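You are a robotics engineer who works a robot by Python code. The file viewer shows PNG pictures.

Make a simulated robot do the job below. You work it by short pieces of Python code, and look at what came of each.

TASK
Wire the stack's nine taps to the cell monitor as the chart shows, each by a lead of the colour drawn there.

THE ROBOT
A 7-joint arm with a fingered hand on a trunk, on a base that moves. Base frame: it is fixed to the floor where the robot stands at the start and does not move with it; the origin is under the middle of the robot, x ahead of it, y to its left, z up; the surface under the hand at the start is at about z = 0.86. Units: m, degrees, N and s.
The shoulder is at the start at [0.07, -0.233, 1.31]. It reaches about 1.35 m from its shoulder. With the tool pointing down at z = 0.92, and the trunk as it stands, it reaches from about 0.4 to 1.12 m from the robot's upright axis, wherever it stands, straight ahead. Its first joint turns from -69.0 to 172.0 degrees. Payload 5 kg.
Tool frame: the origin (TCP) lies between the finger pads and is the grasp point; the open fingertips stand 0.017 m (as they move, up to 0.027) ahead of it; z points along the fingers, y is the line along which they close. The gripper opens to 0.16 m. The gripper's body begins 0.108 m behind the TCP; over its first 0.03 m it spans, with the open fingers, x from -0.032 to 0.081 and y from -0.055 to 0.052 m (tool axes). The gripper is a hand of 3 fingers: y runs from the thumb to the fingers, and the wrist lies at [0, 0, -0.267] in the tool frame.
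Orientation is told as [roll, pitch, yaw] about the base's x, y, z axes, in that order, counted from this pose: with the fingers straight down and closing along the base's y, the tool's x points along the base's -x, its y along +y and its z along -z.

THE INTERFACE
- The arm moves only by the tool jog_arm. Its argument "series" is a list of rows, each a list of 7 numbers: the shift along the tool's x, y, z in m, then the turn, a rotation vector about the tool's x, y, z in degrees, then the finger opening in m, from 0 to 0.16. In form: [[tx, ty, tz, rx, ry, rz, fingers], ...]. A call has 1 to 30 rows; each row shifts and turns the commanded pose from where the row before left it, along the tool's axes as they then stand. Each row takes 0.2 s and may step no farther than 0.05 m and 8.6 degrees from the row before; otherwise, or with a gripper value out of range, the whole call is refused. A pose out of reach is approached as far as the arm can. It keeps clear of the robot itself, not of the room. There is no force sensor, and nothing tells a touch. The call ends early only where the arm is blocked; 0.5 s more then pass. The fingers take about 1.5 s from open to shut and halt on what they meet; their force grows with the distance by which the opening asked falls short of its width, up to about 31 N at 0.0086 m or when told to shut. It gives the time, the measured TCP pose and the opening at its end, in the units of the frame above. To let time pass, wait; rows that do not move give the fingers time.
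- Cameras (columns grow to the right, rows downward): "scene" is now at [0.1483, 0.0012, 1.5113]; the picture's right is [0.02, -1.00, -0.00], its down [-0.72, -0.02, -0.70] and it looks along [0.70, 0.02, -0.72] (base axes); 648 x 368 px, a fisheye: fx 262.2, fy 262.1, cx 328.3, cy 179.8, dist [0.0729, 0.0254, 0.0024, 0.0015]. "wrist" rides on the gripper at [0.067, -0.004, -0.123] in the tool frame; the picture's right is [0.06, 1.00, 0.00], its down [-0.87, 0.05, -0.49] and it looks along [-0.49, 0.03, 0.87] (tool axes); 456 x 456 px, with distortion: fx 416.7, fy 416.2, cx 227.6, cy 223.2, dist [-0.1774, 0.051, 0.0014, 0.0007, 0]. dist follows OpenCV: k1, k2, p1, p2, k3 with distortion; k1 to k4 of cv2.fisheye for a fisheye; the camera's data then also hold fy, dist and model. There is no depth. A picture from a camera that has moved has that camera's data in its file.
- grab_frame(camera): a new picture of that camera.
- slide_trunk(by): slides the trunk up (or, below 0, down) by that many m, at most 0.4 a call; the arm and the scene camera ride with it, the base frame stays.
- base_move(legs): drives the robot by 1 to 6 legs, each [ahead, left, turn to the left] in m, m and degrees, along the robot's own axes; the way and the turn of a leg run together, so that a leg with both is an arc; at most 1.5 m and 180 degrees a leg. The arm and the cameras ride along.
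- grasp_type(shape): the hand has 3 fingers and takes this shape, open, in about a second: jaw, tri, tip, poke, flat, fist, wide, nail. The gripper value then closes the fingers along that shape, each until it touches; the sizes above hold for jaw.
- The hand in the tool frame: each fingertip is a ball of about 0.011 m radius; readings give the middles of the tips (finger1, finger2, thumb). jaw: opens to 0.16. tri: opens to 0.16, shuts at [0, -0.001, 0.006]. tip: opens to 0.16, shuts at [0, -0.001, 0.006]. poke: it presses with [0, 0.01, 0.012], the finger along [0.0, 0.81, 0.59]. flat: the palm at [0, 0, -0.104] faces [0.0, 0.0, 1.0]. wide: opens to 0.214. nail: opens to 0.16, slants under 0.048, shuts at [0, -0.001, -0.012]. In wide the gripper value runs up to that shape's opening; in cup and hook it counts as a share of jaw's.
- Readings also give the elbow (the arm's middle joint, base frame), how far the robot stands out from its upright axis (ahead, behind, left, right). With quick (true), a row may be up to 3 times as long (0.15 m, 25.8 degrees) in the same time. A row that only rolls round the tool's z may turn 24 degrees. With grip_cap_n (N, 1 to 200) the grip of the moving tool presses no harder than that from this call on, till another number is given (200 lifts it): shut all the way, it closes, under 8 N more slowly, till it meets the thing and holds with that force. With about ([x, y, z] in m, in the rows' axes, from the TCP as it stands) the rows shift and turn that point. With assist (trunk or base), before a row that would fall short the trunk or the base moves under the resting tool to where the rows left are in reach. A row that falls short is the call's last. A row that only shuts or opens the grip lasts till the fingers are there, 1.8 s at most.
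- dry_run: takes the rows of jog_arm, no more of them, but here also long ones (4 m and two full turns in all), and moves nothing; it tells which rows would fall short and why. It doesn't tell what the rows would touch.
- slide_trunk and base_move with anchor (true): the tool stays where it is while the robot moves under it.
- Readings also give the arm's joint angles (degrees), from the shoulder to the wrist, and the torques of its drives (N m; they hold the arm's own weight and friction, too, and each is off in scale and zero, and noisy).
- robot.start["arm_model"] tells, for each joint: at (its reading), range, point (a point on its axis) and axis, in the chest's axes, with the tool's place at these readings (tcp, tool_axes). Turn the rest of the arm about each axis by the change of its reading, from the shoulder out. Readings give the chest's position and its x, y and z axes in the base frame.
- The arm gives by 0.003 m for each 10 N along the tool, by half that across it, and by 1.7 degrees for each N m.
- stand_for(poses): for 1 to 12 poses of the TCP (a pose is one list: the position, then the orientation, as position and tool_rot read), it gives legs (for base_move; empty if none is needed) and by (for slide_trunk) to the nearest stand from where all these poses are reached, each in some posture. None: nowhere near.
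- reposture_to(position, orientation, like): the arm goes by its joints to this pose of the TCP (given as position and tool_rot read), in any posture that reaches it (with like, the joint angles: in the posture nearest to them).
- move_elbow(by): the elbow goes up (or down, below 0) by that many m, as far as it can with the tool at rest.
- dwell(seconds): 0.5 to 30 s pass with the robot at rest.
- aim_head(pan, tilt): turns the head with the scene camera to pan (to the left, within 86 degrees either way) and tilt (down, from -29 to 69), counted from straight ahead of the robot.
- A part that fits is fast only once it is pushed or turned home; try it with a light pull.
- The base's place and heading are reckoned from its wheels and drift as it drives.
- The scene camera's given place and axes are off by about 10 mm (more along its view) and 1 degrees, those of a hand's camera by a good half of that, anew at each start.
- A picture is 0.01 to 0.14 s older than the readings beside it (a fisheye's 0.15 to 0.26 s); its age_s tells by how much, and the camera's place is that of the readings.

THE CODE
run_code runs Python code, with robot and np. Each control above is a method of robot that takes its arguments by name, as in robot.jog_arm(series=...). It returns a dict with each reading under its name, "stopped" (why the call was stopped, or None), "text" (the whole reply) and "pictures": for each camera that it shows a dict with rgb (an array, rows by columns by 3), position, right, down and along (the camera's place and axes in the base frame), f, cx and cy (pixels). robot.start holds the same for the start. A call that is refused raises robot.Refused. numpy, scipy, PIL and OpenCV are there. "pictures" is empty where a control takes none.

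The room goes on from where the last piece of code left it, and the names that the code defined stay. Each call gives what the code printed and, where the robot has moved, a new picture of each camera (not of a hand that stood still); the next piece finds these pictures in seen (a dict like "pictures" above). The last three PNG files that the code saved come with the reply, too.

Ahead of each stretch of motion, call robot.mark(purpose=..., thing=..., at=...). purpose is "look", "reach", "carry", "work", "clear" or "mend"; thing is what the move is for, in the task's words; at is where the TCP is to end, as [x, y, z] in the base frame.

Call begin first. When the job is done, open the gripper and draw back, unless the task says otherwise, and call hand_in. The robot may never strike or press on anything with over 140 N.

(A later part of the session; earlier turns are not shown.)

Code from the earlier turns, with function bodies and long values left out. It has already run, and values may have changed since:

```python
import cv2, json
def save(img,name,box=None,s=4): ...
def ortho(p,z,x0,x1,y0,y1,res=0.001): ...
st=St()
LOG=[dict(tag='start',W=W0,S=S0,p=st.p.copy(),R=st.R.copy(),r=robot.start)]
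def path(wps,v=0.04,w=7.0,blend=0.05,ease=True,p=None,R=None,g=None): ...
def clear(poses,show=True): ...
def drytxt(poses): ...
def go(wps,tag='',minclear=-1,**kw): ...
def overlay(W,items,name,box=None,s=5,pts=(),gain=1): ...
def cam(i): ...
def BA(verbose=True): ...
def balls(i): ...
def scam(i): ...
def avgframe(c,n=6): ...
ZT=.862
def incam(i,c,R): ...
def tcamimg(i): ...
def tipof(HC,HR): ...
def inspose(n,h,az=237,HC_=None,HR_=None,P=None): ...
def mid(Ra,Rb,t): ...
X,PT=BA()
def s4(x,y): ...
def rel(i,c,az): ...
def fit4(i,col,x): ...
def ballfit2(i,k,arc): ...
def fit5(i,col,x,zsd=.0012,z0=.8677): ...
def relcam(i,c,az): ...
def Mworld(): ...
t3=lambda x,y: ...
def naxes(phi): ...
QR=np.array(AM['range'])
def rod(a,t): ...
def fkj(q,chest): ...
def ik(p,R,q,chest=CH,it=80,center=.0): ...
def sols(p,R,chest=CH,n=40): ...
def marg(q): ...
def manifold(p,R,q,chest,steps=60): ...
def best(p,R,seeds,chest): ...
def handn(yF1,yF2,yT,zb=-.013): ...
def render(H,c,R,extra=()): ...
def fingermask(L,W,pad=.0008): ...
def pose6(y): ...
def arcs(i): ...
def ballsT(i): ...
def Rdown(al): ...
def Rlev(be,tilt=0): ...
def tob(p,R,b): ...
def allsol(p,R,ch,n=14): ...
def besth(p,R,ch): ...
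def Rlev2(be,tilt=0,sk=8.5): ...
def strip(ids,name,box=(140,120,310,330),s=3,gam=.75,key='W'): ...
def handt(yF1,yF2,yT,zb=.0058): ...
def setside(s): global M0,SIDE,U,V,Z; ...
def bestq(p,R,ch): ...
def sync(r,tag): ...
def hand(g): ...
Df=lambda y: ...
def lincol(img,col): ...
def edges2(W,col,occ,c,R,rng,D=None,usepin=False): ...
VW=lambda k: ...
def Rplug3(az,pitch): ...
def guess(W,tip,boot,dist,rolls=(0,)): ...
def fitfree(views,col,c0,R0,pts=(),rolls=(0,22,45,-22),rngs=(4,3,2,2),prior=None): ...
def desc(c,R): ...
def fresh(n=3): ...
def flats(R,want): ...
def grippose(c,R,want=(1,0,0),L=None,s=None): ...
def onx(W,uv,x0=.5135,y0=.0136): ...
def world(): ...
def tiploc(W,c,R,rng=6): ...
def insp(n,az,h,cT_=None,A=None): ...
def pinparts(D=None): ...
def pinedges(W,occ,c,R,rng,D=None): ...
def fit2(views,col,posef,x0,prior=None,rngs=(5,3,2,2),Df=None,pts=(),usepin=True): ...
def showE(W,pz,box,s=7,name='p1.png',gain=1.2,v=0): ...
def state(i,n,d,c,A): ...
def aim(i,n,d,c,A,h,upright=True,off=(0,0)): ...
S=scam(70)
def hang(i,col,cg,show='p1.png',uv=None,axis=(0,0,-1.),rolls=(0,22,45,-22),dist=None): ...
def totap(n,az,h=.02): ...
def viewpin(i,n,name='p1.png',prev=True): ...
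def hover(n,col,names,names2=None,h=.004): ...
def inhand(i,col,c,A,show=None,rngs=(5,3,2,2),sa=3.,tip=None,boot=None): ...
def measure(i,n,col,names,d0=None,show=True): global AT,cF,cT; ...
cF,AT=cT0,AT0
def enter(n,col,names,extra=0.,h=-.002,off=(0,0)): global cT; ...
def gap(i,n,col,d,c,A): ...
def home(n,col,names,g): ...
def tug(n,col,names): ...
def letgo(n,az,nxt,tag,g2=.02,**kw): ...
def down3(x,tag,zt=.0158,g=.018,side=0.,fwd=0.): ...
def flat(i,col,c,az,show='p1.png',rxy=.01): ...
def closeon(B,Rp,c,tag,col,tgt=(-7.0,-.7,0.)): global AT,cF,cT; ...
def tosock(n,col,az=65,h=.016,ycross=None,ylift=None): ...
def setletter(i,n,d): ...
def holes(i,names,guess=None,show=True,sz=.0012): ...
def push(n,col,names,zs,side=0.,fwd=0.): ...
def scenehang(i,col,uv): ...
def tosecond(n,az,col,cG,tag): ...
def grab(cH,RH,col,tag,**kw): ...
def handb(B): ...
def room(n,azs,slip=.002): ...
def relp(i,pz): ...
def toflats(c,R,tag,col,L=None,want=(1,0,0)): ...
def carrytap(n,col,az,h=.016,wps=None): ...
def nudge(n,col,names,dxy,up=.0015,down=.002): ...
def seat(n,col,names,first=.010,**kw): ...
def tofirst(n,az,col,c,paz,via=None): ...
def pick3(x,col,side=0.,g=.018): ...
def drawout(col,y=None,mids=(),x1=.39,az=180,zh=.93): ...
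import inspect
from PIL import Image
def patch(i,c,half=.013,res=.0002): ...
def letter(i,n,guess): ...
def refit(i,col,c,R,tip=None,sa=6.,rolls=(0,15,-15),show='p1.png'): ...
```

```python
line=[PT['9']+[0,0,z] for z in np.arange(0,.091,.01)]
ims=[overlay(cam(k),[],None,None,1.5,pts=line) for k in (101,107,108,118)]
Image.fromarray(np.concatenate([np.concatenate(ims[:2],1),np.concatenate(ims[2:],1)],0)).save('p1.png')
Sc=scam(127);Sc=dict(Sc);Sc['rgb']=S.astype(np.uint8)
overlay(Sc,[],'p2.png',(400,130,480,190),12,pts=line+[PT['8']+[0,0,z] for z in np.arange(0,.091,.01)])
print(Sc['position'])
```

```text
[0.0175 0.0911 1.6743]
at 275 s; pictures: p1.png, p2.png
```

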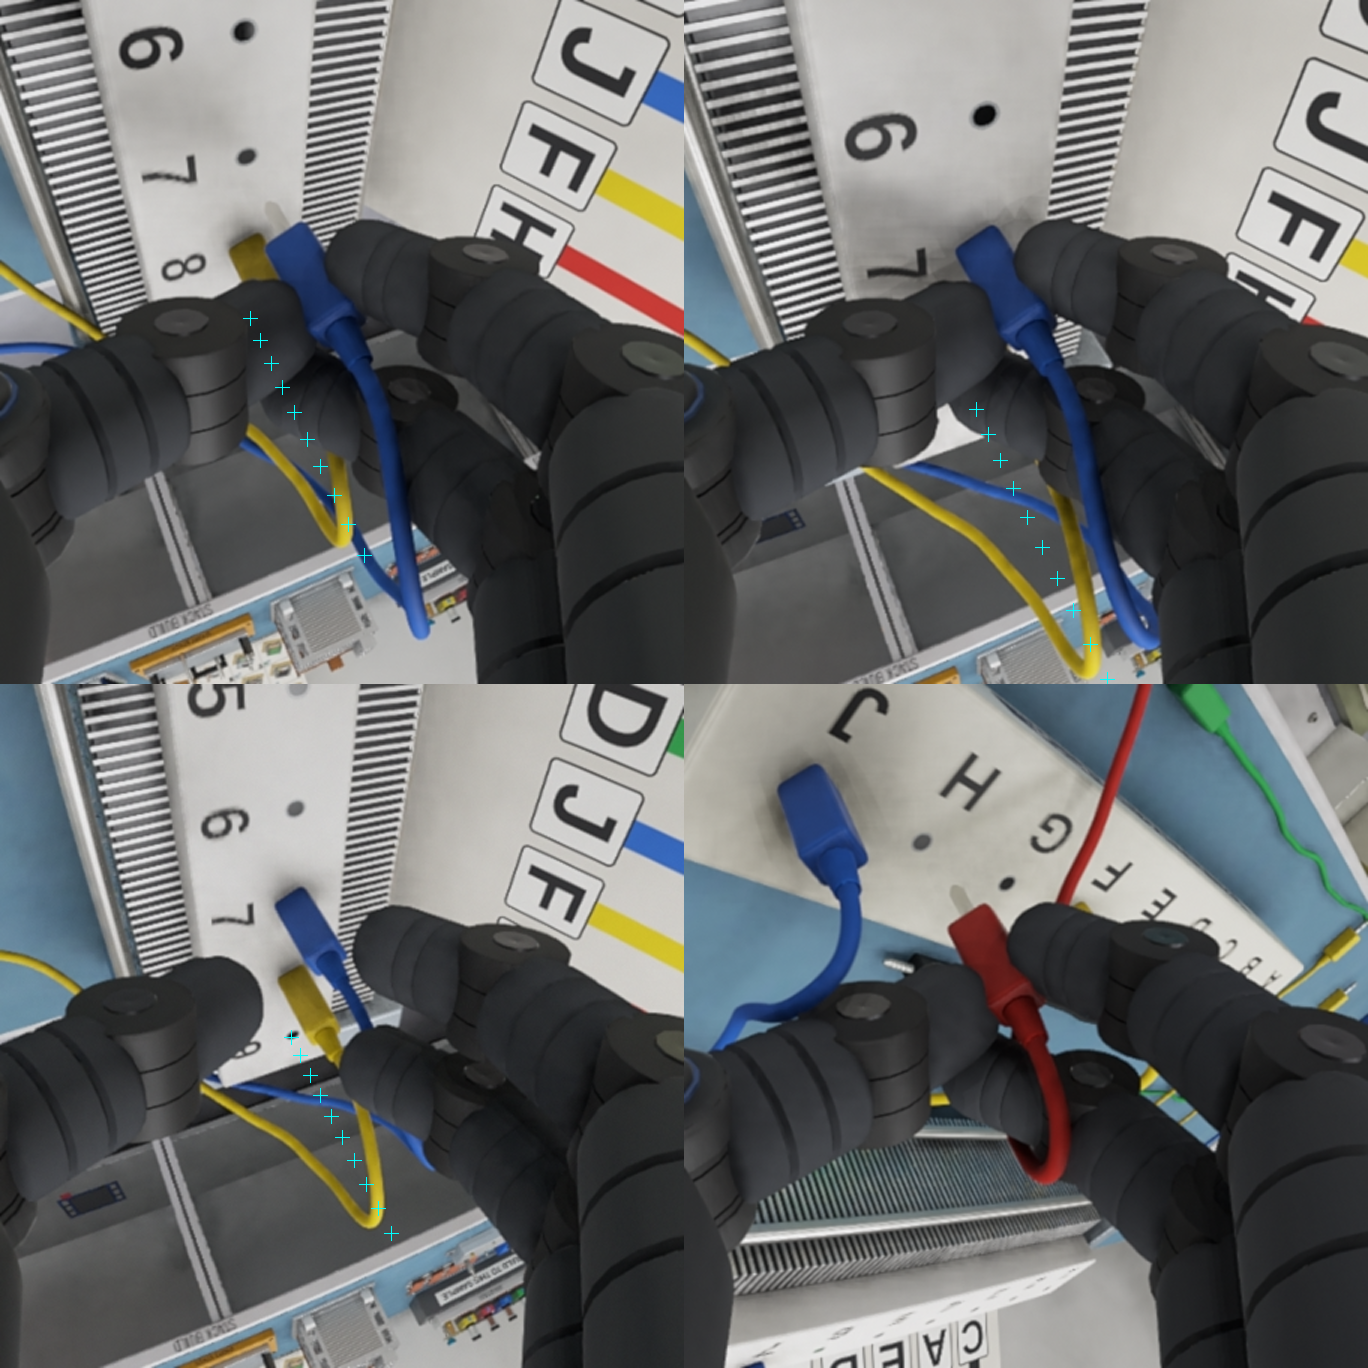

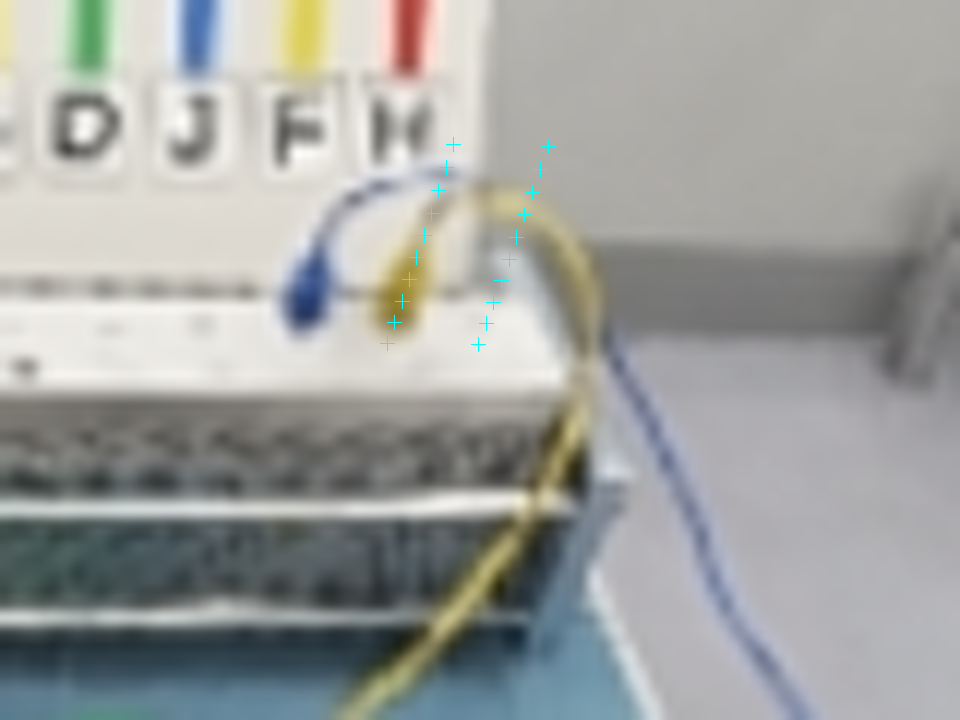

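```python
az=305;pI,RI=insp('9',az,.016);w=totap('9',az,.016)
w=w[:3]+[((.68,-.335,1.17),mid(st.R,RI,.9),None),(pI+[-.075,.02,.022],RI,None),(pI+[-.035,.009,.002],RI,None),(pI,RI,None)]
ps=path(w,v=.037,w=6,blend=.04);clear(ps);print(np.round([p for p,_,_ in ps[-7:]]-pI,3))
carrytap('9','red',az,wps=w)
```

```text
rows 27 clear: {'strip': (np.float64(33.7), 26, 3), 'table': (np.float64(30.7), 5, 2), 'p8': (np.float64(17.6), 25, 1)}
[[-0.151  0.03   0.106]
 [-0.127  0.027  0.08 ]
 [-0.104  0.024  0.054]
 [-0.079  0.02   0.029]
 [-0.05   0.013  0.01 ]
 [-0.017  0.004  0.002]
 [ 0.     0.     0.   ]]
rows 27 clear: {'strip': (np.float64(33.7), 26, 3), 'table': (np.float64(30.7), 5, 2), 'p8': (np.float64(17.6), 25, 1)}
t 281.4 pos [0.8628, -0.3705, 1.0316] rot [27.0, -23.0, -93.1] open 0.0019 stop None q [96.5, 40.0, -119.5, 80.1, -60.5, -25.8, 127.5]
  idx 128 err mm [ 0.5485 -1.6263  1.8866] deg [-0.1671  0.214   0.1497]
at 281 s; pictures: scene, wrist, p1.png, p2.png
```

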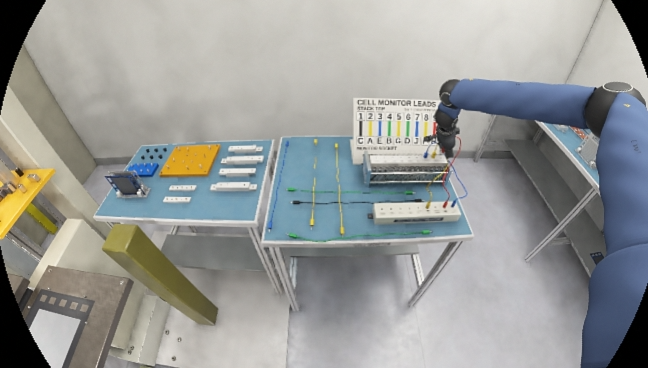

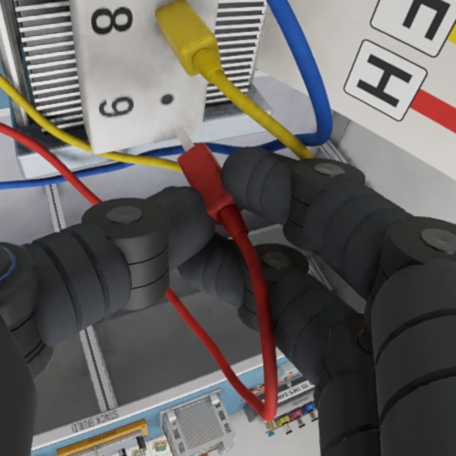

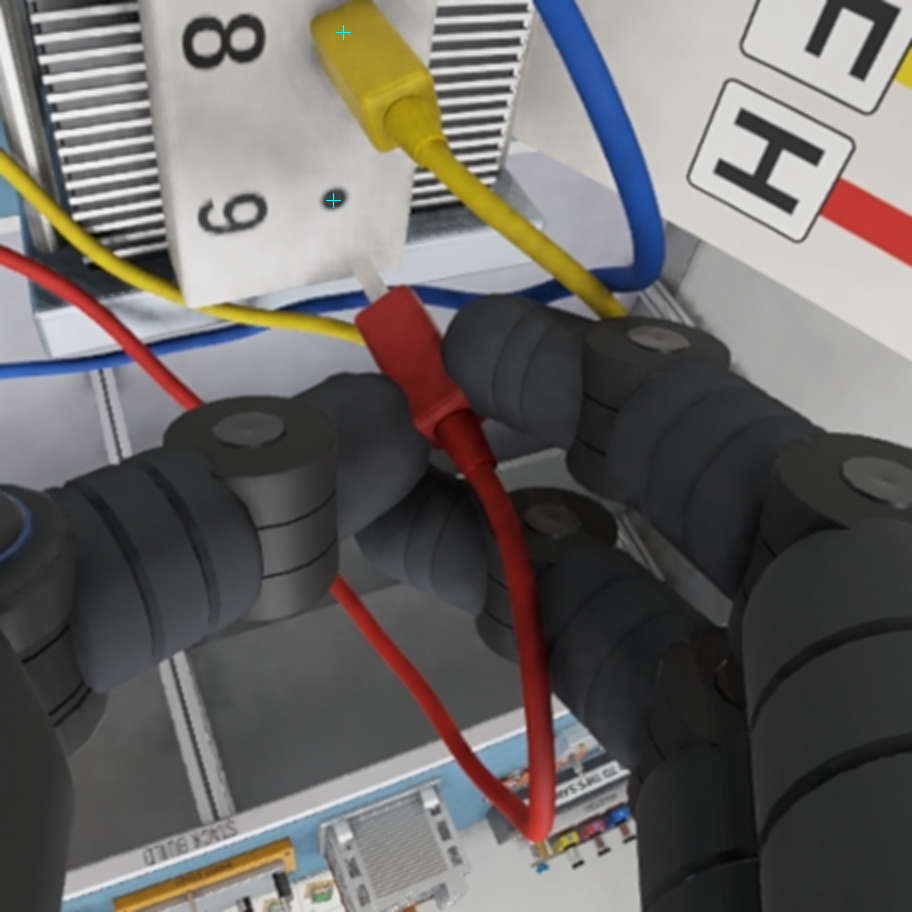

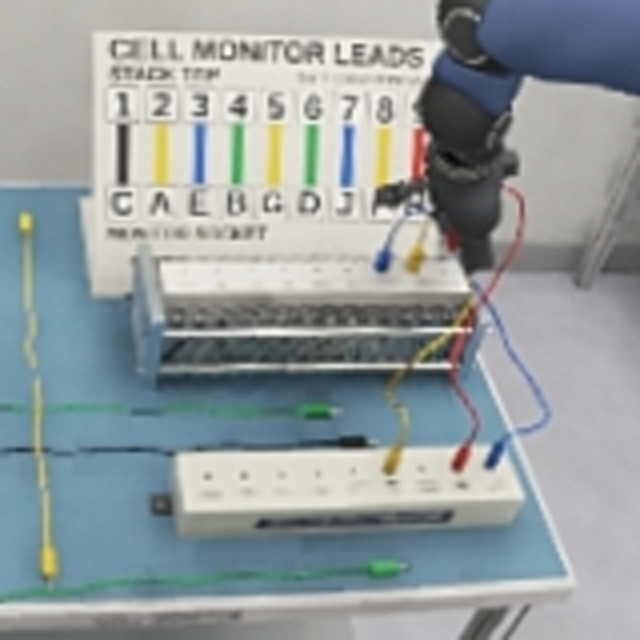

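```python
i=len(LOG)-1
hover('9','red','9','9')
i=len(LOG)-1;setletter(i,'8',st.d);Image.fromarray((st.lw*255).astype(np.uint8)).save('p2.png')
```

```text
9 [166.7  99. ] area 97 contrast 142
  offset mm [ 0.12  0.37 -0.  ] res [[-0.0, 0.0]]
in hand 0.17 [64] [10.8  1.3  9.5] axis [ 0.409 -0.45   0.794] turn [ 1.9  2.4 -0.9] tip [ 22.5 -11.4  32. ] balls [[-6.6, 13.0, 0.4], [-5.0, -15.7, 0.8]]
tip-hole mm [-1.2 -0.7 17.1] tilt deg [-2.3  1.3]
rows 3 clear: {'stack': (np.float64(30.1), 2, 3), 'strip': (np.float64(20.1), 2, 3), 'p8': (np.float64(13.5), 2, 1)}
t 283.1 pos [0.8607, -0.3676, 1.017] rot [29.6, -24.0, -94.3] open 0.0019 stop None q [95.3, 40.1, -119.8, 81.4, -58.7, -29.6, 128.5]
  idx 129 err mm [-1.1223 -0.4089  0.5521] deg [ 0.0008  0.1626 -0.0208]
   9 [175.5 123. ] area 92 contrast 142
  offset mm [ 0.25  0.56 -0.  ] res [[-0.0, 0.0]]
in hand 0.22 [73] [10.6  1.4 10.3] axis [ 0.401 -0.449  0.798] turn [-1.4 -0.5 -0.2] tip [ 22.  -11.4  33. ] balls [[-7.1, 12.9, 0.1], [-5.5, -15.8, -0.2]]
tip-hole mm [-0.2  0.2  3.3] tilt deg [ 0.2 -0.3]
letter at [-20.4  -1.1   0. ] area 71
at 283 s; pictures: scene, wrist, p1.png, p2.png
```

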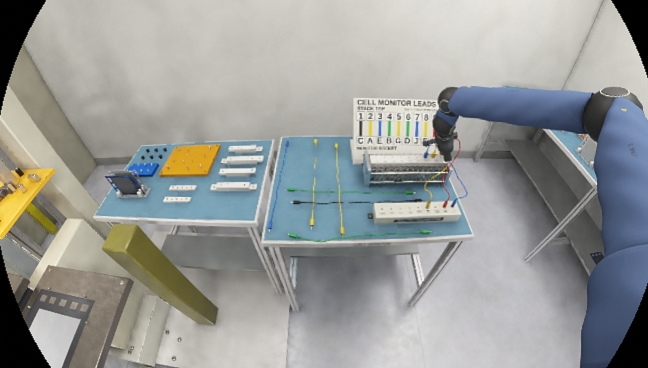

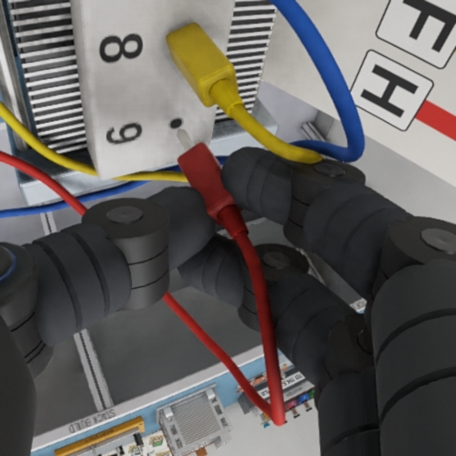

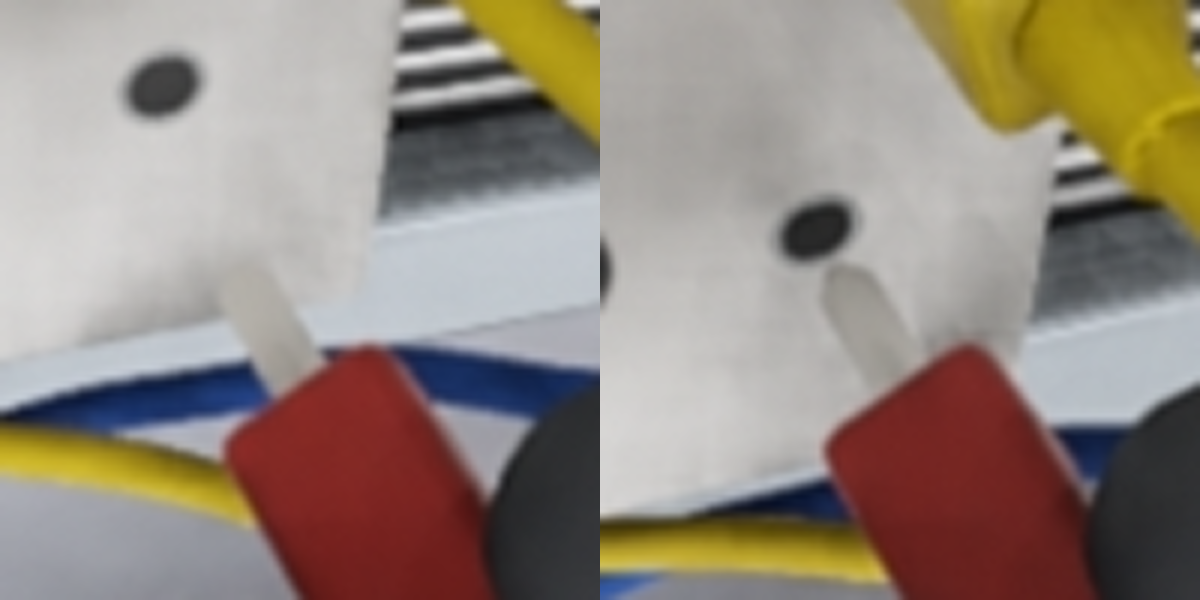

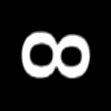

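```python
enter('9','red','@8')
```

```text
tip-hole mm [-0.2  0.2  3.3] tilt deg [ 0.2 -0.3]
move [ 0.2 -0.2 -5.3]
t 284.0 pos [0.8626, -0.3668, 1.0119] rot [29.6, -24.0, -94.3] open 0.0019 stop None q [94.9, 40.0, -119.7, 81.0, -58.3, -29.6, 128.3]
  idx 130 err mm [0.5744 0.5892 0.7152] deg [ 0.0008  0.1626 -0.0208]
   letter area 70 of 71
in hand 0.23 [71] [10.8  1.2 10.4] axis [ 0.349 -0.43   0.833] turn [-0.1 -3.7 -0.5] tip [ 20.7 -11.   34. ] balls [[-7.5, 12.8, 0.7], [-5.6, -15.9, 0.3]]
[[0.0151, 0.015, 0.0068], [-0.0153, 0.001, 0.0024], [-0.0005, -0.0089, 0.0032]] [57.37, 1.45, 10.26, -3.83, 1.49, -0.89, 0.29]
at 284 s; pictures: scene, wrist, p1.png
```

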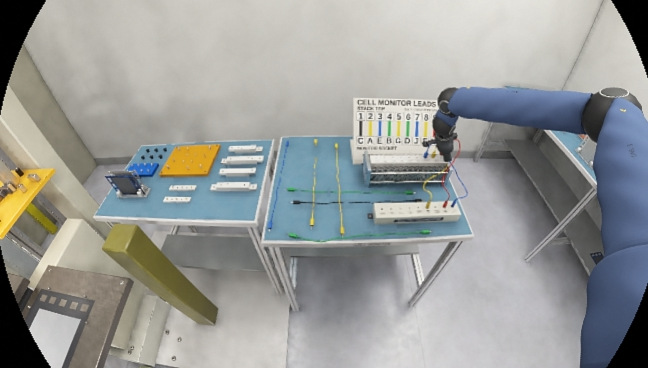

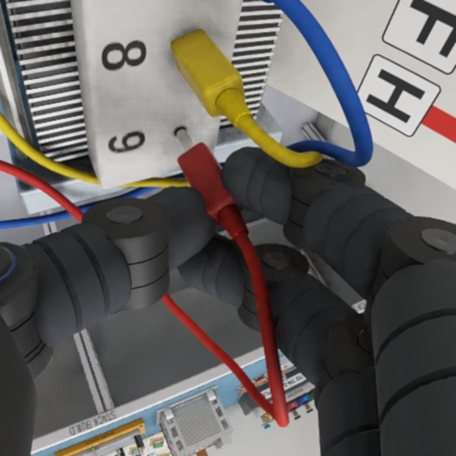

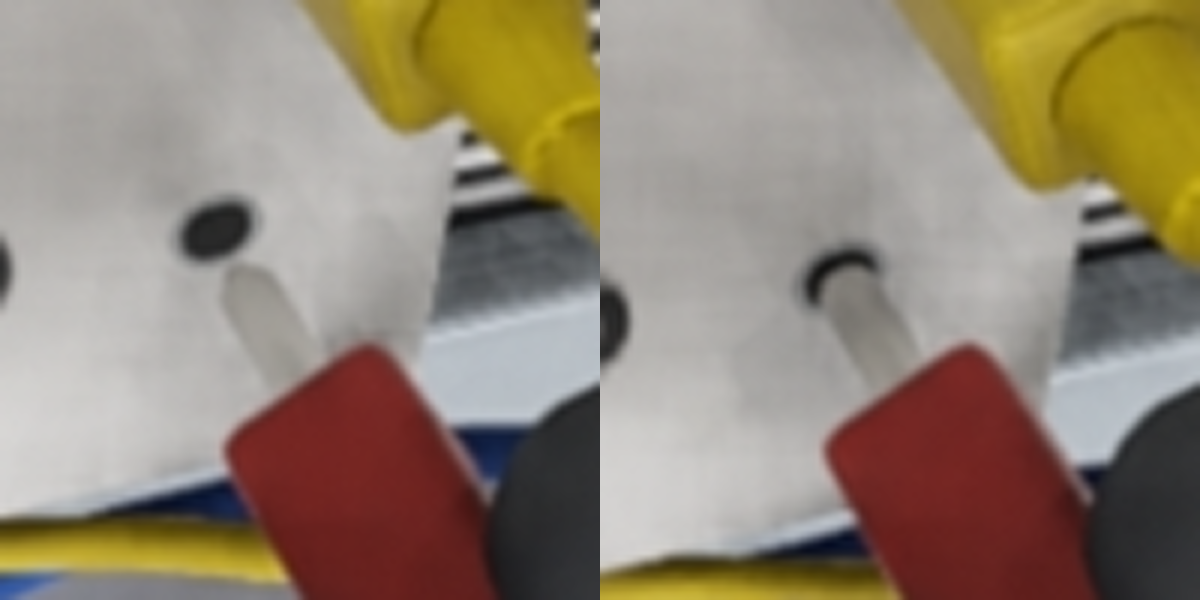

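```python
st.cA=(cF,AT)
g=seat('9','red','@8',first=.011);print(g)
```

```text
t 284.9 pos [0.8633, -0.3669, 1.0038] rot [29.7, -24.0, -94.3] open 0.0021 stop None q [94.7, 39.6, -120.6, 80.6, -57.4, -29.5, 128.5]
  idx 131 err mm [1.2744 0.4892 3.6152] deg [-0.0061  0.0715  0.0199]
   letter area 68 of 71
[[0.0151, 0.015, 0.0068], [-0.0153, 0.001, 0.0024], [-0.0006, -0.008, 0.0018]] [49.91, 1.32, 7.97, -2.7, 1.26, 0.06, 0.15]
gap mm 5.9 tilt [-0.4 -1.2] lat [0.1 0. ] 0.13 [44] 15
t 286.1 pos [0.8614, -0.3669, 0.9956] rot [30.2, -23.9, -94.5] open 0.0033 stop None q [93.8, 39.5, -120.4, 80.0, -56.4, -29.8, 128.1]
  idx 132 err mm [-0.6256  0.4892  8.8572] deg [ 0.0585 -0.3918  0.0229]
   letter area 71 of 71
[[0.0151, 0.0171, 0.0066], [-0.0148, 0.0018, 0.0027], [0.0002, -0.0059, 0.0004]] [41.1, -1.36, 5.17, -1.58, 1.91, 1.38, 0.13]
gap mm 1.0 tilt [ 0.2 -1.7] lat [0.1 1.1] 0.13 [38] 14
t 288.2 pos [0.8619, -0.3673, 0.9956] rot [29.4, -23.9, -94.0] open 0.0025 stop None q [94.1, 39.7, -120.2, 80.4, -57.3, -29.7, 128.1]
  idx 133 err mm [-0.1256  0.0892 -1.5   ] deg [0.1134 0.3377 0.1982]
   letter area 70 of 71
[61.32, 1.85, 12.65, -3.97, 2.09, -1.82, 0.19]
gap mm 0.4 tilt [-0.  -1.1] lat [0.2 0.3] 0.13 [40] 15
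0.0003748376266959471
at 288 s; pictures: scene, wrist, p2.png, p1.png
```

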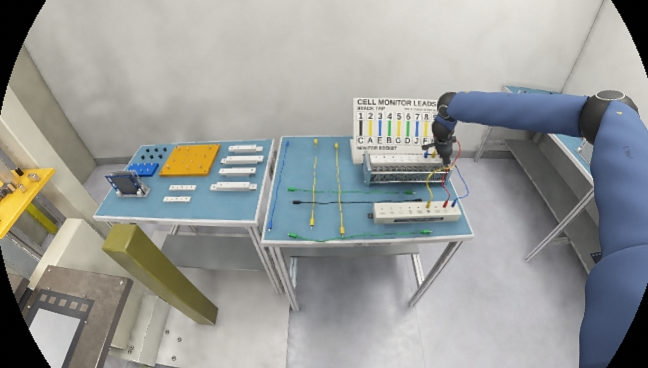

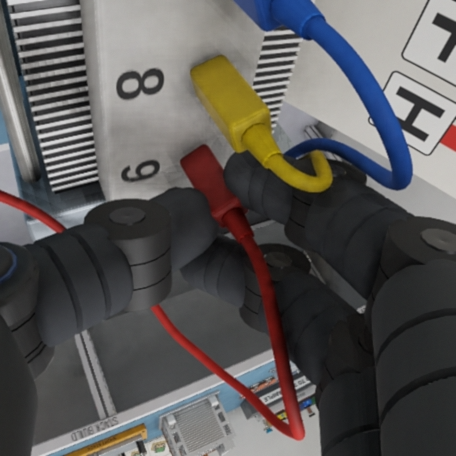

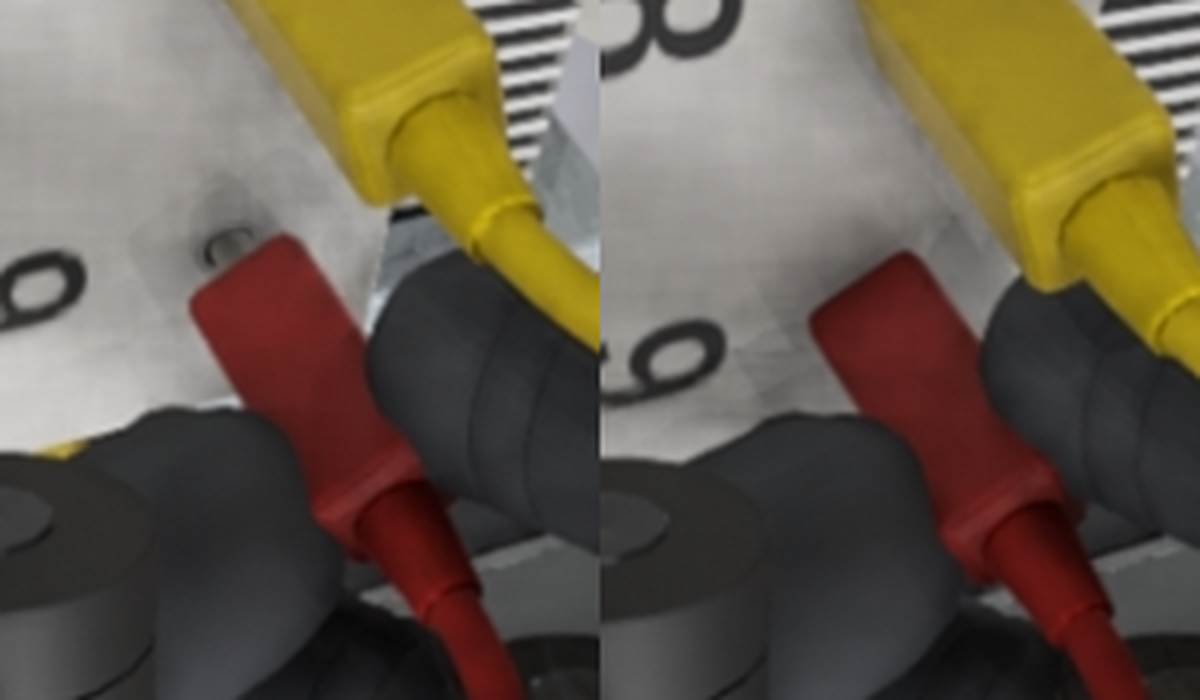

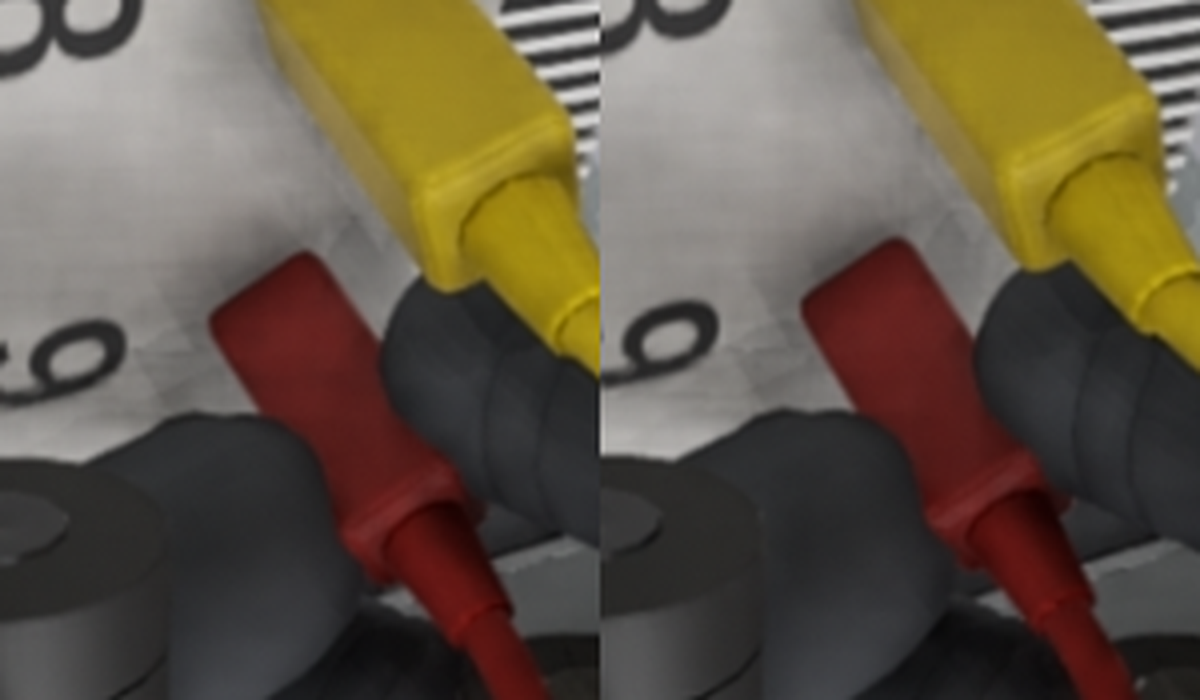

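```python
ids=[i for i,L in enumerate(LOG) if L['tag']=='out'];print(ids,[LOG[i-1]['tag'] for i in ids])
ims=[]
for k in ids[-2:]:
    ims.append(np.concatenate([cv2.resize(LOG[j]['W']['rgb'][100:340,110:350],None,fx=2.5,fy=2.5,interpolation=cv2.INTER_CUBIC) for j in(k-1,k)],1))
    print(LOG[k-1]['r']['fingertips'],LOG[k]['r']['fingertips'])
Image.fromarray(np.concatenate(ims,0)).save('p1.png')
S=avgframe('scene');Sc=dict(scam(len(LOG)-1));Sc['rgb']=S.astype(np.uint8)
o=ortho(Sc,ZT+.003,.45,1.15,-.47,.45,res=.0008);o=o[0] if isinstance(o,tuple) else o;Image.fromarray(np.asarray(o).astype(np.uint8)).save('p2.png');print(np.asarray(o).shape)
```

```text
[85, 112] ['b1close', 'redclose']
[[0.0151, 0.0141, 0.0056], [-0.0149, 0.0132, 0.0065], [-0.0004, -0.0169, 0.0044]] [[0.0149, 0.015, 0.0062], [-0.0149, 0.0132, 0.0065], [0.0002, -0.0161, 0.0056]]
[[0.015, 0.0142, 0.0063], [-0.0149, 0.0136, 0.0057], [-0.0004, -0.0189, 0.0051]] [[0.0149, 0.0152, 0.0058], [-0.0149, 0.0136, 0.0057], [0.0001, -0.0159, 0.006]]
(875, 1150, 3)
at 288 s; pictures: p1.png, p2.png
```

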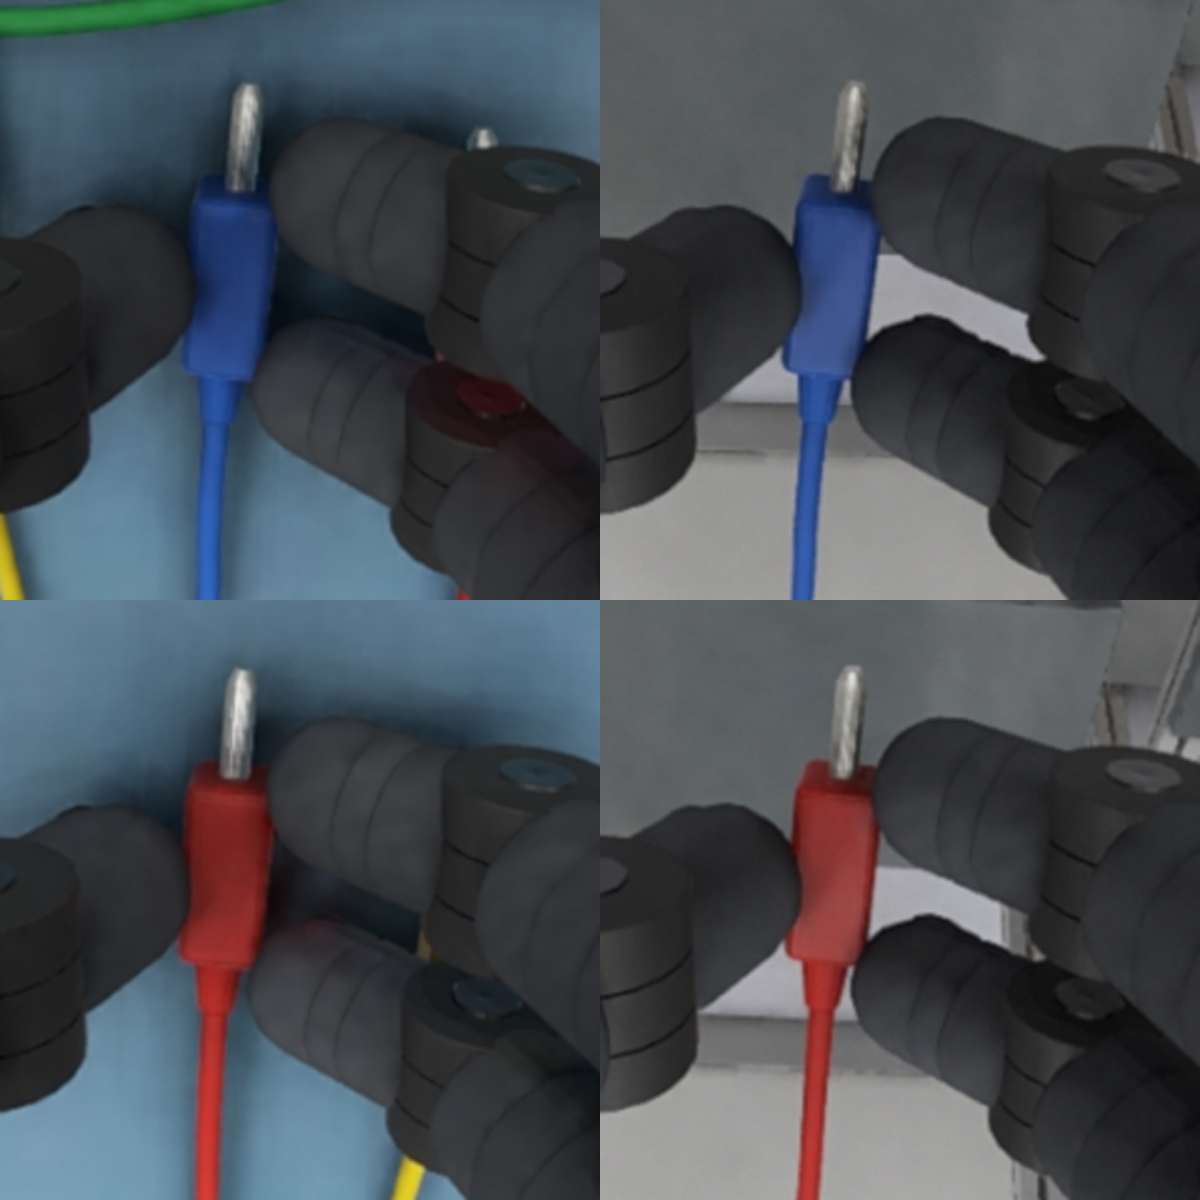

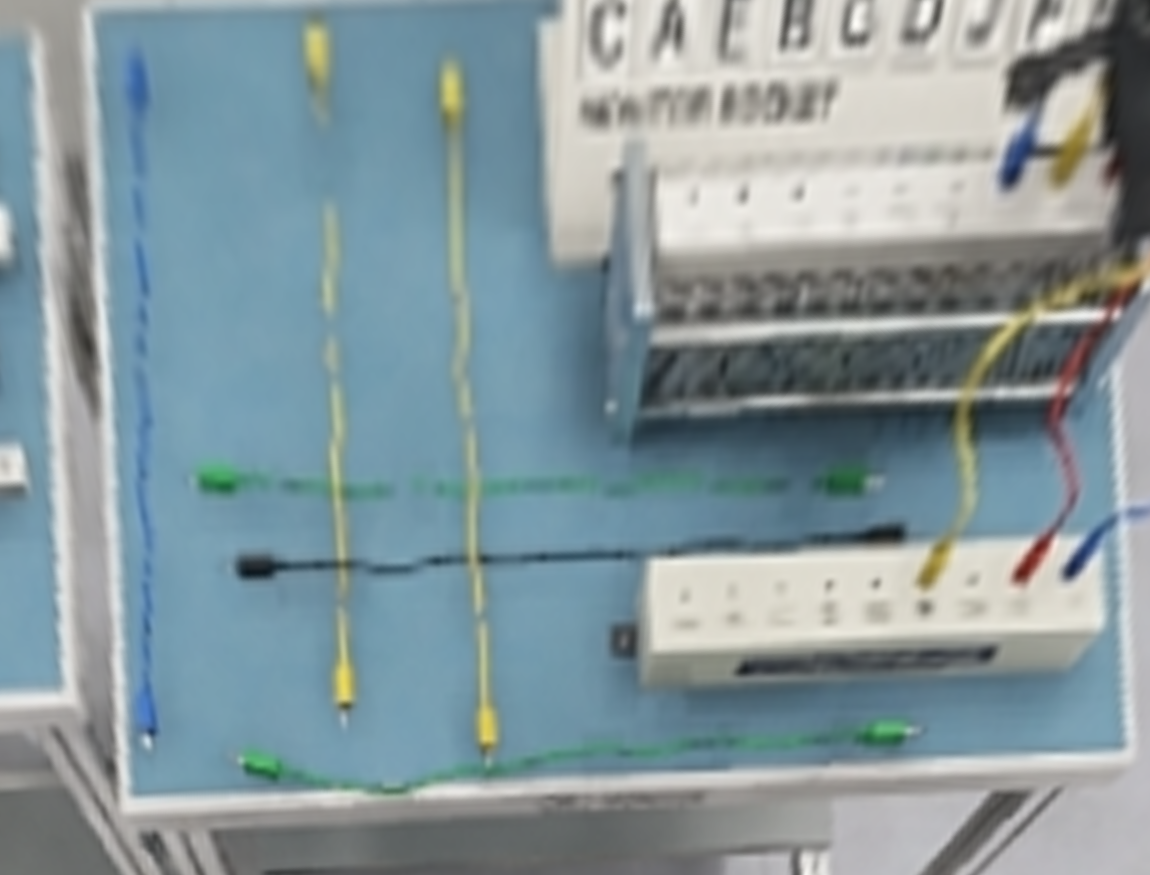

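```python
R_=Rdown(77)
x,y=tofirst('9',305,'green',[.533,.242],77,via=[((.785,-.27,1.11),mid(st.R,R_,.25),.019),((.56,.20,.98),R_,.019)])
```

```text
rows 6 clear: {'stack': (np.float64(9.1), 0, 3), 'strip': (np.float64(-0.9), 0, 3), 'p8': (np.float64(0.6), 2, 1), 'p7': (np.float64(26.2), 4, 1)}
t 290.7 pos [0.8416, -0.3361, 1.0364] rot [29.6, -24.0, -94.1] open 0.0181 stop None q [97.4, 39.8, -119.4, 86.4, -63.2, -30.6, 133.7]
  idx 134 err mm [ 1.9561 -1.8526 -1.5513] deg [0.0005 0.1626 0.1792]
rows 20 clear: {'table': (np.float64(31.6), 19, 1), 'p8': (np.float64(38.1), 0, 1), 'p7': (np.float64(37.1), 0, 1)}
Traceback (most recent call last):
  File "code164", line 2, in <module>
    x,y=tofirst('9',305,'green',[.533,.242],77,via=[((.785,-.27,1.11),mid(st.R,R_,.25),.019),((.56,.20,.98),R_,.019)])
        ~~~~~~~^^^^^^^^^^^^^^^^^^^^^^^^^^^^^^^^^^^^^^^^^^^^^^^^^^^^^^^^^^^^^^^^^^^^^^^^^^^^^^^^^^^^^^^^^^^^^^^^^^^^^^^
  File "code135", line 5, in tofirst
    r=go(w+[((c[0]-.0015,c[1]+.002,.91),R,.019)],'pre',v=.04,w=7,blend=.04,minclear=.01)
  File "code12", line 26, in go
    if 'every row' not in t: raise Exception(t)
                             ^^^^^^^^^^^^^^^^^^
Exception: would fall short: row 13, 14, 15, 16, 17, 18 (row 13: joint 5, 7 at its end (1 is at the shoulder); short by 0.04 m and 2.0 degrees; another posture of the arm reaches the last pose; with assist the robot looks for a place from which the rows are in reach)
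at 291 s; pictures: scene, wrist
```

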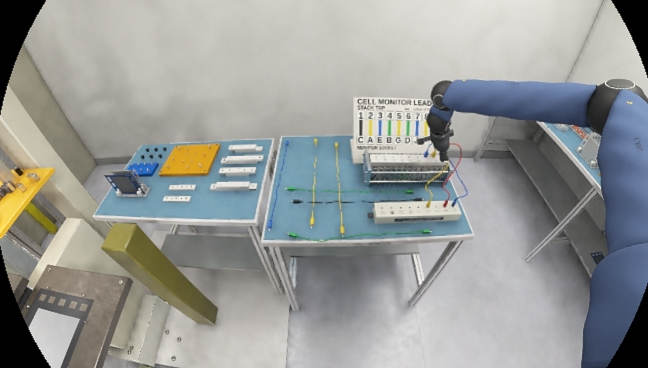

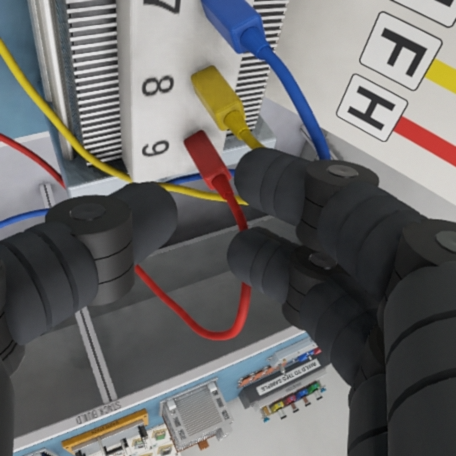

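```python
print([j['range'] for j in robot.start['arm_model']['joints']] if 'joints' in robot.start['arm_model'] else robot.start['arm_model'].keys())
def turnpath(c,paz,steps,z=.91):
    return steps+[((c[0],c[1],z),Rdown(paz),.019)]
for name,c,paz,steps in [
 ('gF right',(.556,-.252),272,[((.77,-.27,1.12),mid(st.R,Rdown(140),.6),.019),((.66,-.24,1.10),Rdown(190),.019),((.57,-.25,.99),Rdown(265),.019)]),
 ('gM left 90',(.757,.278),90,[((.785,-.27,1.11),mid(st.R,Rdown(90),.25),.019),((.76,.24,.98),Rdown(90),.019)]),
 ('k left 90',(.69,.248),90,[((.785,-.27,1.11),mid(st.R,Rdown(90),.25),.019),((.70,.21,.98),Rdown(90),.019)]),
 ('gM left 270',(.757,.278),270,[((.785,-.27,1.11),mid(st.R,Rdown(130),.5),.019),((.76,0,1.05),Rdown(190),.019),((.76,.24,.98),Rdown(270),.019)]),
 ]:
    ps=path(turnpath(c,paz,steps));print(name,len(ps),drytxt(ps)[:200])
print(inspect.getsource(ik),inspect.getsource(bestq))
```

```text
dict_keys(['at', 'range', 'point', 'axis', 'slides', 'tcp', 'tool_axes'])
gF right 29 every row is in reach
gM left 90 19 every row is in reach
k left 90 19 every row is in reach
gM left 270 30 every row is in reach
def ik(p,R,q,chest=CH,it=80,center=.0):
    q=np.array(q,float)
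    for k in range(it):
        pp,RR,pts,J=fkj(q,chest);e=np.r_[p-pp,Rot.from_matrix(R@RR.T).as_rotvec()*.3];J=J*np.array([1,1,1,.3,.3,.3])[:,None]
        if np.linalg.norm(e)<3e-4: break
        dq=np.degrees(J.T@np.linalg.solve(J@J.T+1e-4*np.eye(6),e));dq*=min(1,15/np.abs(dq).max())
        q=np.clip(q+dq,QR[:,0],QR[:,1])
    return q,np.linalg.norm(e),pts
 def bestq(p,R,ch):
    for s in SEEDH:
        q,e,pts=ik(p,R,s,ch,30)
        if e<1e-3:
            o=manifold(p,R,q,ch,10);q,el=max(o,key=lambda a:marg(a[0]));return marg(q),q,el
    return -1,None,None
at 291 s; pictures: scene, wrist
```

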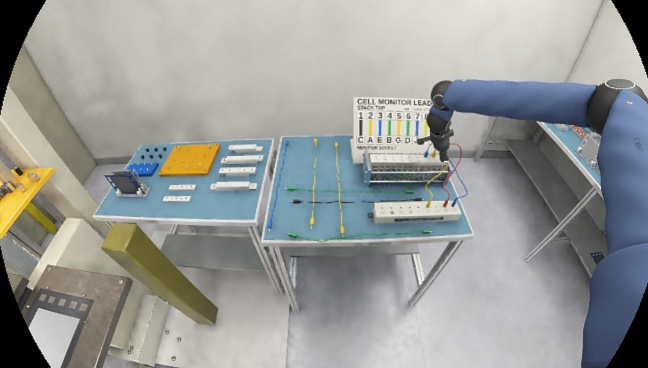

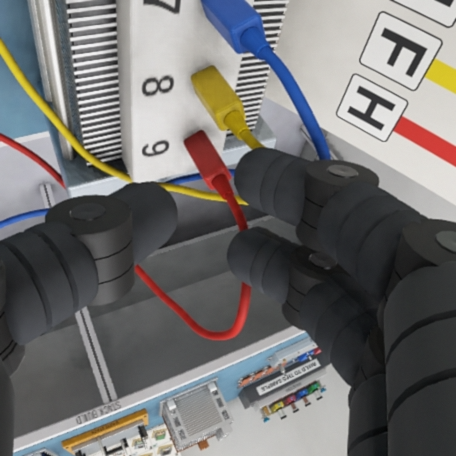

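```python
print(QR.tolist())
for side in (0,.002,.004):
    R=Rdown(272);p=np.array([.556,-.252,ZT+.0152])+R[:,1]*side;clear([(p,R,.018)])
for paz in (77,82,87,92):
    R_=Rdown(paz)
    for via in ([((.785,-.27,1.11),mid(st.R,R_,.25),.019),((.56,.20,.98),R_,.019)],[((.77,-.27,1.12),mid(st.R,Rdown(120),.5),.019),((.60,.10,1.02),Rdown(125),.019),((.54,.23,.95),Rdown(paz+8),.019)]):
        ps=path(via+[((.528,.242,.91),R_,.019),((.528,.242,.877),R_,.019)]);print(paz,len(ps),drytxt(ps)[:160])
ch=np.array(LOG[-1]['r']['chest']) if 'chest' in LOG[-1]['r'] else None
print(LOG[-1]['r'].keys())
```

```text
[[-66.0, 170.0], [-23.0, 147.0], [-147.0, 147.0], [2.0, 144.0], [-84.0, 84.0], [-115.0, 115.0], [-172.0, 172.0]]
rows 1 clear: {'mon': (np.float64(-4.7), 0, 3), 'table': (np.float64(-1.2), 0, 1), 'pF': (np.float64(27.5), 0, 3)}
rows 1 clear: {'mon': (np.float64(-3.0), 0, 3), 'table': (np.float64(-1.2), 0, 1), 'pF': (np.float64(29.2), 0, 3)}
rows 1 clear: {'mon': (np.float64(-1.2), 0, 3), 'table': (np.float64(-1.2), 0, 1), 'pF': (np.float64(31.0), 0, 3)}
77 21 would fall short: row 13, 14, 15, 16, 17, 18 (row 13: joint 5, 7 at its end (1 is at the shoulder); short by 0.039 m and 2.0 degrees; another posture of the arm
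77 23 would fall short: row 20, 21, 22 (row 20: joint 5, 7 at its end (1 is at the shoulder); short by 0.007 m and 2.0 degrees; another posture of the arm reaches the
82 21 would fall short: row 14, 15, 16, 17, 18 (row 14: joint 5, 7 at its end (1 is at the shoulder); short by 0.011 m and 1.0 degrees; another posture of the arm rea
82 22 would fall short: row 20, 21 (row 20: joint 5, 7 at its end (1 is at the shoulder); short by 0.017 m and 4.0 degrees; another posture of the arm reaches the las
87 21 would fall short: row 17, 19 (row 17: joint 5, 7 at its end (1 is at the shoulder); short by 0.039 m and 2.0 degrees; another posture of the arm reaches the las
87 22 would fall short: row 21 (row 21: joint 5, 7 at its end (1 is at the shoulder); short by 0.021 m and 3.0 degrees; another posture of the arm reaches the last po
92 21 every row is in reach
92 21 every row is in reach
dict_keys(['stopped', 'text', 'time', 'position', 'tool_rot', 'opening', 'shape', 'fingertips', 'joint angles', 'joint torques', 'elbow', "joints allow a turn about the tool's z of", 'trunk travel left (down, up)', 'robot x, y, heading', 'stands out', 'chest position', 'chest axes', 'head pan, tilt', 'pictures'])
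at 291 s; pictures: scene, wrist
```

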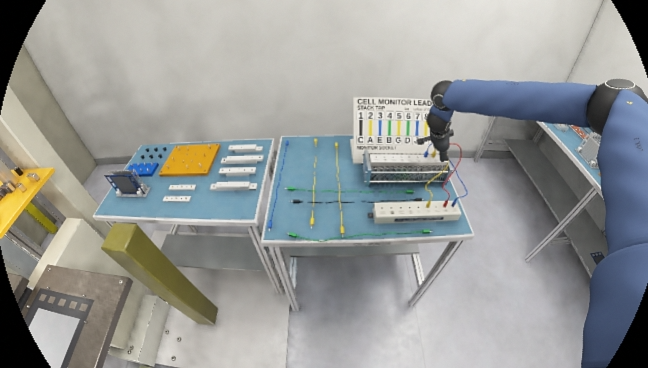

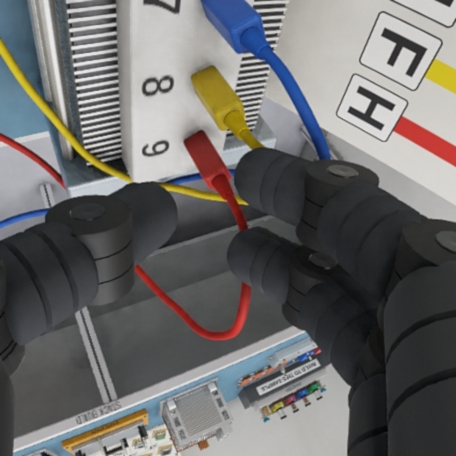

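```python
r=LOG[-1]['r'];print(r['chest position'],r['trunk travel left (down, up)'],r['joint angles'],r['elbow'])
ch0=np.array(r['chest position']);q0=np.array(r['joint angles'])
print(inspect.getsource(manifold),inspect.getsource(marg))
pT=np.array([.528,.242,.877])
for dch in ([0,0,0],[0,0,-.1],[0,0,-.2],[0,0,-.3],[0,0,.1],[0,.1,0],[0,.2,0],[.1,0,0]):
    ch=ch0+dch;q,e,pts=ik(pT,Rdown(110),q0,ch);q,e,pts=ik(pT,Rdown(77),q,ch)
    if e<1e-3:
        o=manifold(pT,Rdown(77),q,ch,40);qb,el=max(o,key=lambda a:marg(a[0]));print(dch,round(marg(qb),1),np.round(qb),np.round(el,2))
    else: print(dch,'no',round(e,3),np.round(q), bestq(pT,Rdown(77),ch))
```

```text
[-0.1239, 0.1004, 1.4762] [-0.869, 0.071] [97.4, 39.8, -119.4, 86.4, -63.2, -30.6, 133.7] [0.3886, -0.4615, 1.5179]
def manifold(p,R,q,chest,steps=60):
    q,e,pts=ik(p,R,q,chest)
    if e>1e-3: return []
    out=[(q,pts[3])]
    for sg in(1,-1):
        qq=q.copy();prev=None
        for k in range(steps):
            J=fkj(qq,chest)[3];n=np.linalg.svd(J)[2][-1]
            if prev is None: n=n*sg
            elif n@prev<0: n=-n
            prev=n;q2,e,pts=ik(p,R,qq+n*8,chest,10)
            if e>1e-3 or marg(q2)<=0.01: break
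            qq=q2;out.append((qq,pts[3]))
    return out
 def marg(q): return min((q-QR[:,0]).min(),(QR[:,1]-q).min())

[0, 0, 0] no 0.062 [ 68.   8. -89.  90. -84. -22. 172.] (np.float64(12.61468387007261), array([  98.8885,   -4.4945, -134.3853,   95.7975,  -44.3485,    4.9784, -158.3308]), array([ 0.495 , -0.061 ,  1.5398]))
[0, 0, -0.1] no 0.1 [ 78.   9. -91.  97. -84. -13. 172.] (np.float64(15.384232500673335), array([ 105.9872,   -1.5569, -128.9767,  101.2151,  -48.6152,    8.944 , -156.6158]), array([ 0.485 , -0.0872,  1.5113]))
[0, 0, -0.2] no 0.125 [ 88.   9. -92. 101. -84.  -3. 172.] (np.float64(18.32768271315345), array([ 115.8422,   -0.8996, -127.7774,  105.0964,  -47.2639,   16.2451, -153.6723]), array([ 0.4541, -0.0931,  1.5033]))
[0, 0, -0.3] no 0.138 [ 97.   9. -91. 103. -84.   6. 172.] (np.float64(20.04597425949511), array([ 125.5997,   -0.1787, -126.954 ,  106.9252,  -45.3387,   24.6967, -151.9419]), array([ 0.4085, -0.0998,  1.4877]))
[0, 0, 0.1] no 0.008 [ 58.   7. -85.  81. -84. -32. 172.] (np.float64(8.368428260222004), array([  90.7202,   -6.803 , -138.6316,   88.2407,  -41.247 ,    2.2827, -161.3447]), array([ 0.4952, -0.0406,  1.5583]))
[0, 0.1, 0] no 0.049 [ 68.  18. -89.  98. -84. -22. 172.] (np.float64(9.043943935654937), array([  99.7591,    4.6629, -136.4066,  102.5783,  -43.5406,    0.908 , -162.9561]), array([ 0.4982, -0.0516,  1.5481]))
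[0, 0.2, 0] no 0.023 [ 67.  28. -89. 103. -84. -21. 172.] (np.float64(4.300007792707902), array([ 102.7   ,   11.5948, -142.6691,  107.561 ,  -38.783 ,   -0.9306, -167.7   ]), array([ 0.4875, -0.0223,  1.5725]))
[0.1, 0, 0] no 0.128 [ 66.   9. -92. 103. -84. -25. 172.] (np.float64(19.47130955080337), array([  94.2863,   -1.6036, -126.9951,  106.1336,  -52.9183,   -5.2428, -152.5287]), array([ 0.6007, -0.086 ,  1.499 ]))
at 291 s; pictures: none, as the robot has not moved
```

```python
c=[.529,.242];R_=Rdown(257)
robot.mark(purpose="reach",thing="the front green lead's left plug",at=[c[0],c[1],.878])
r=go([((.785,-.28,1.10),mid(st.R,Rdown(130),.55),.019),((.64,.02,1.06),Rdown(190),.019),((.54,.22,.97),Rdown(252),.019),((c[0],c[1],.91),R_,.019)],'pre',v=.04,w=7.6,blend=.04,minclear=.01)
i=fresh();save(LOG[i]['S']['rgb'],'p3.png',(340,120,490,250),5);x,y=flat(i,'green',c,77)
```

```text
rows 25 clear: {'table': (np.float64(31.6), 24, 1), 'p8': (np.float64(32.3), 0, 1), 'p7': (np.float64(32.7), 0, 1)}
t 296.9 pos [0.5258, 0.241, 0.9093] rot [0.0, 0.2, 77.1] open 0.0174 stop None q [95.2, 1.6, -123.8, 96.9, -56.2, 1.1, 17.1]
  idx 135 err mm [-3.2 -1.  -0.7] deg [-0.1949  0.0448  0.1   ]
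flat [ 0.5352  0.2426 74.7123] [85] 0.3 score 0.91 | free z [ 0.5351  0.2423  0.8682 74.5733] 0.28
at 297 s; pictures: scene, wrist, p3.png, p1.png
```

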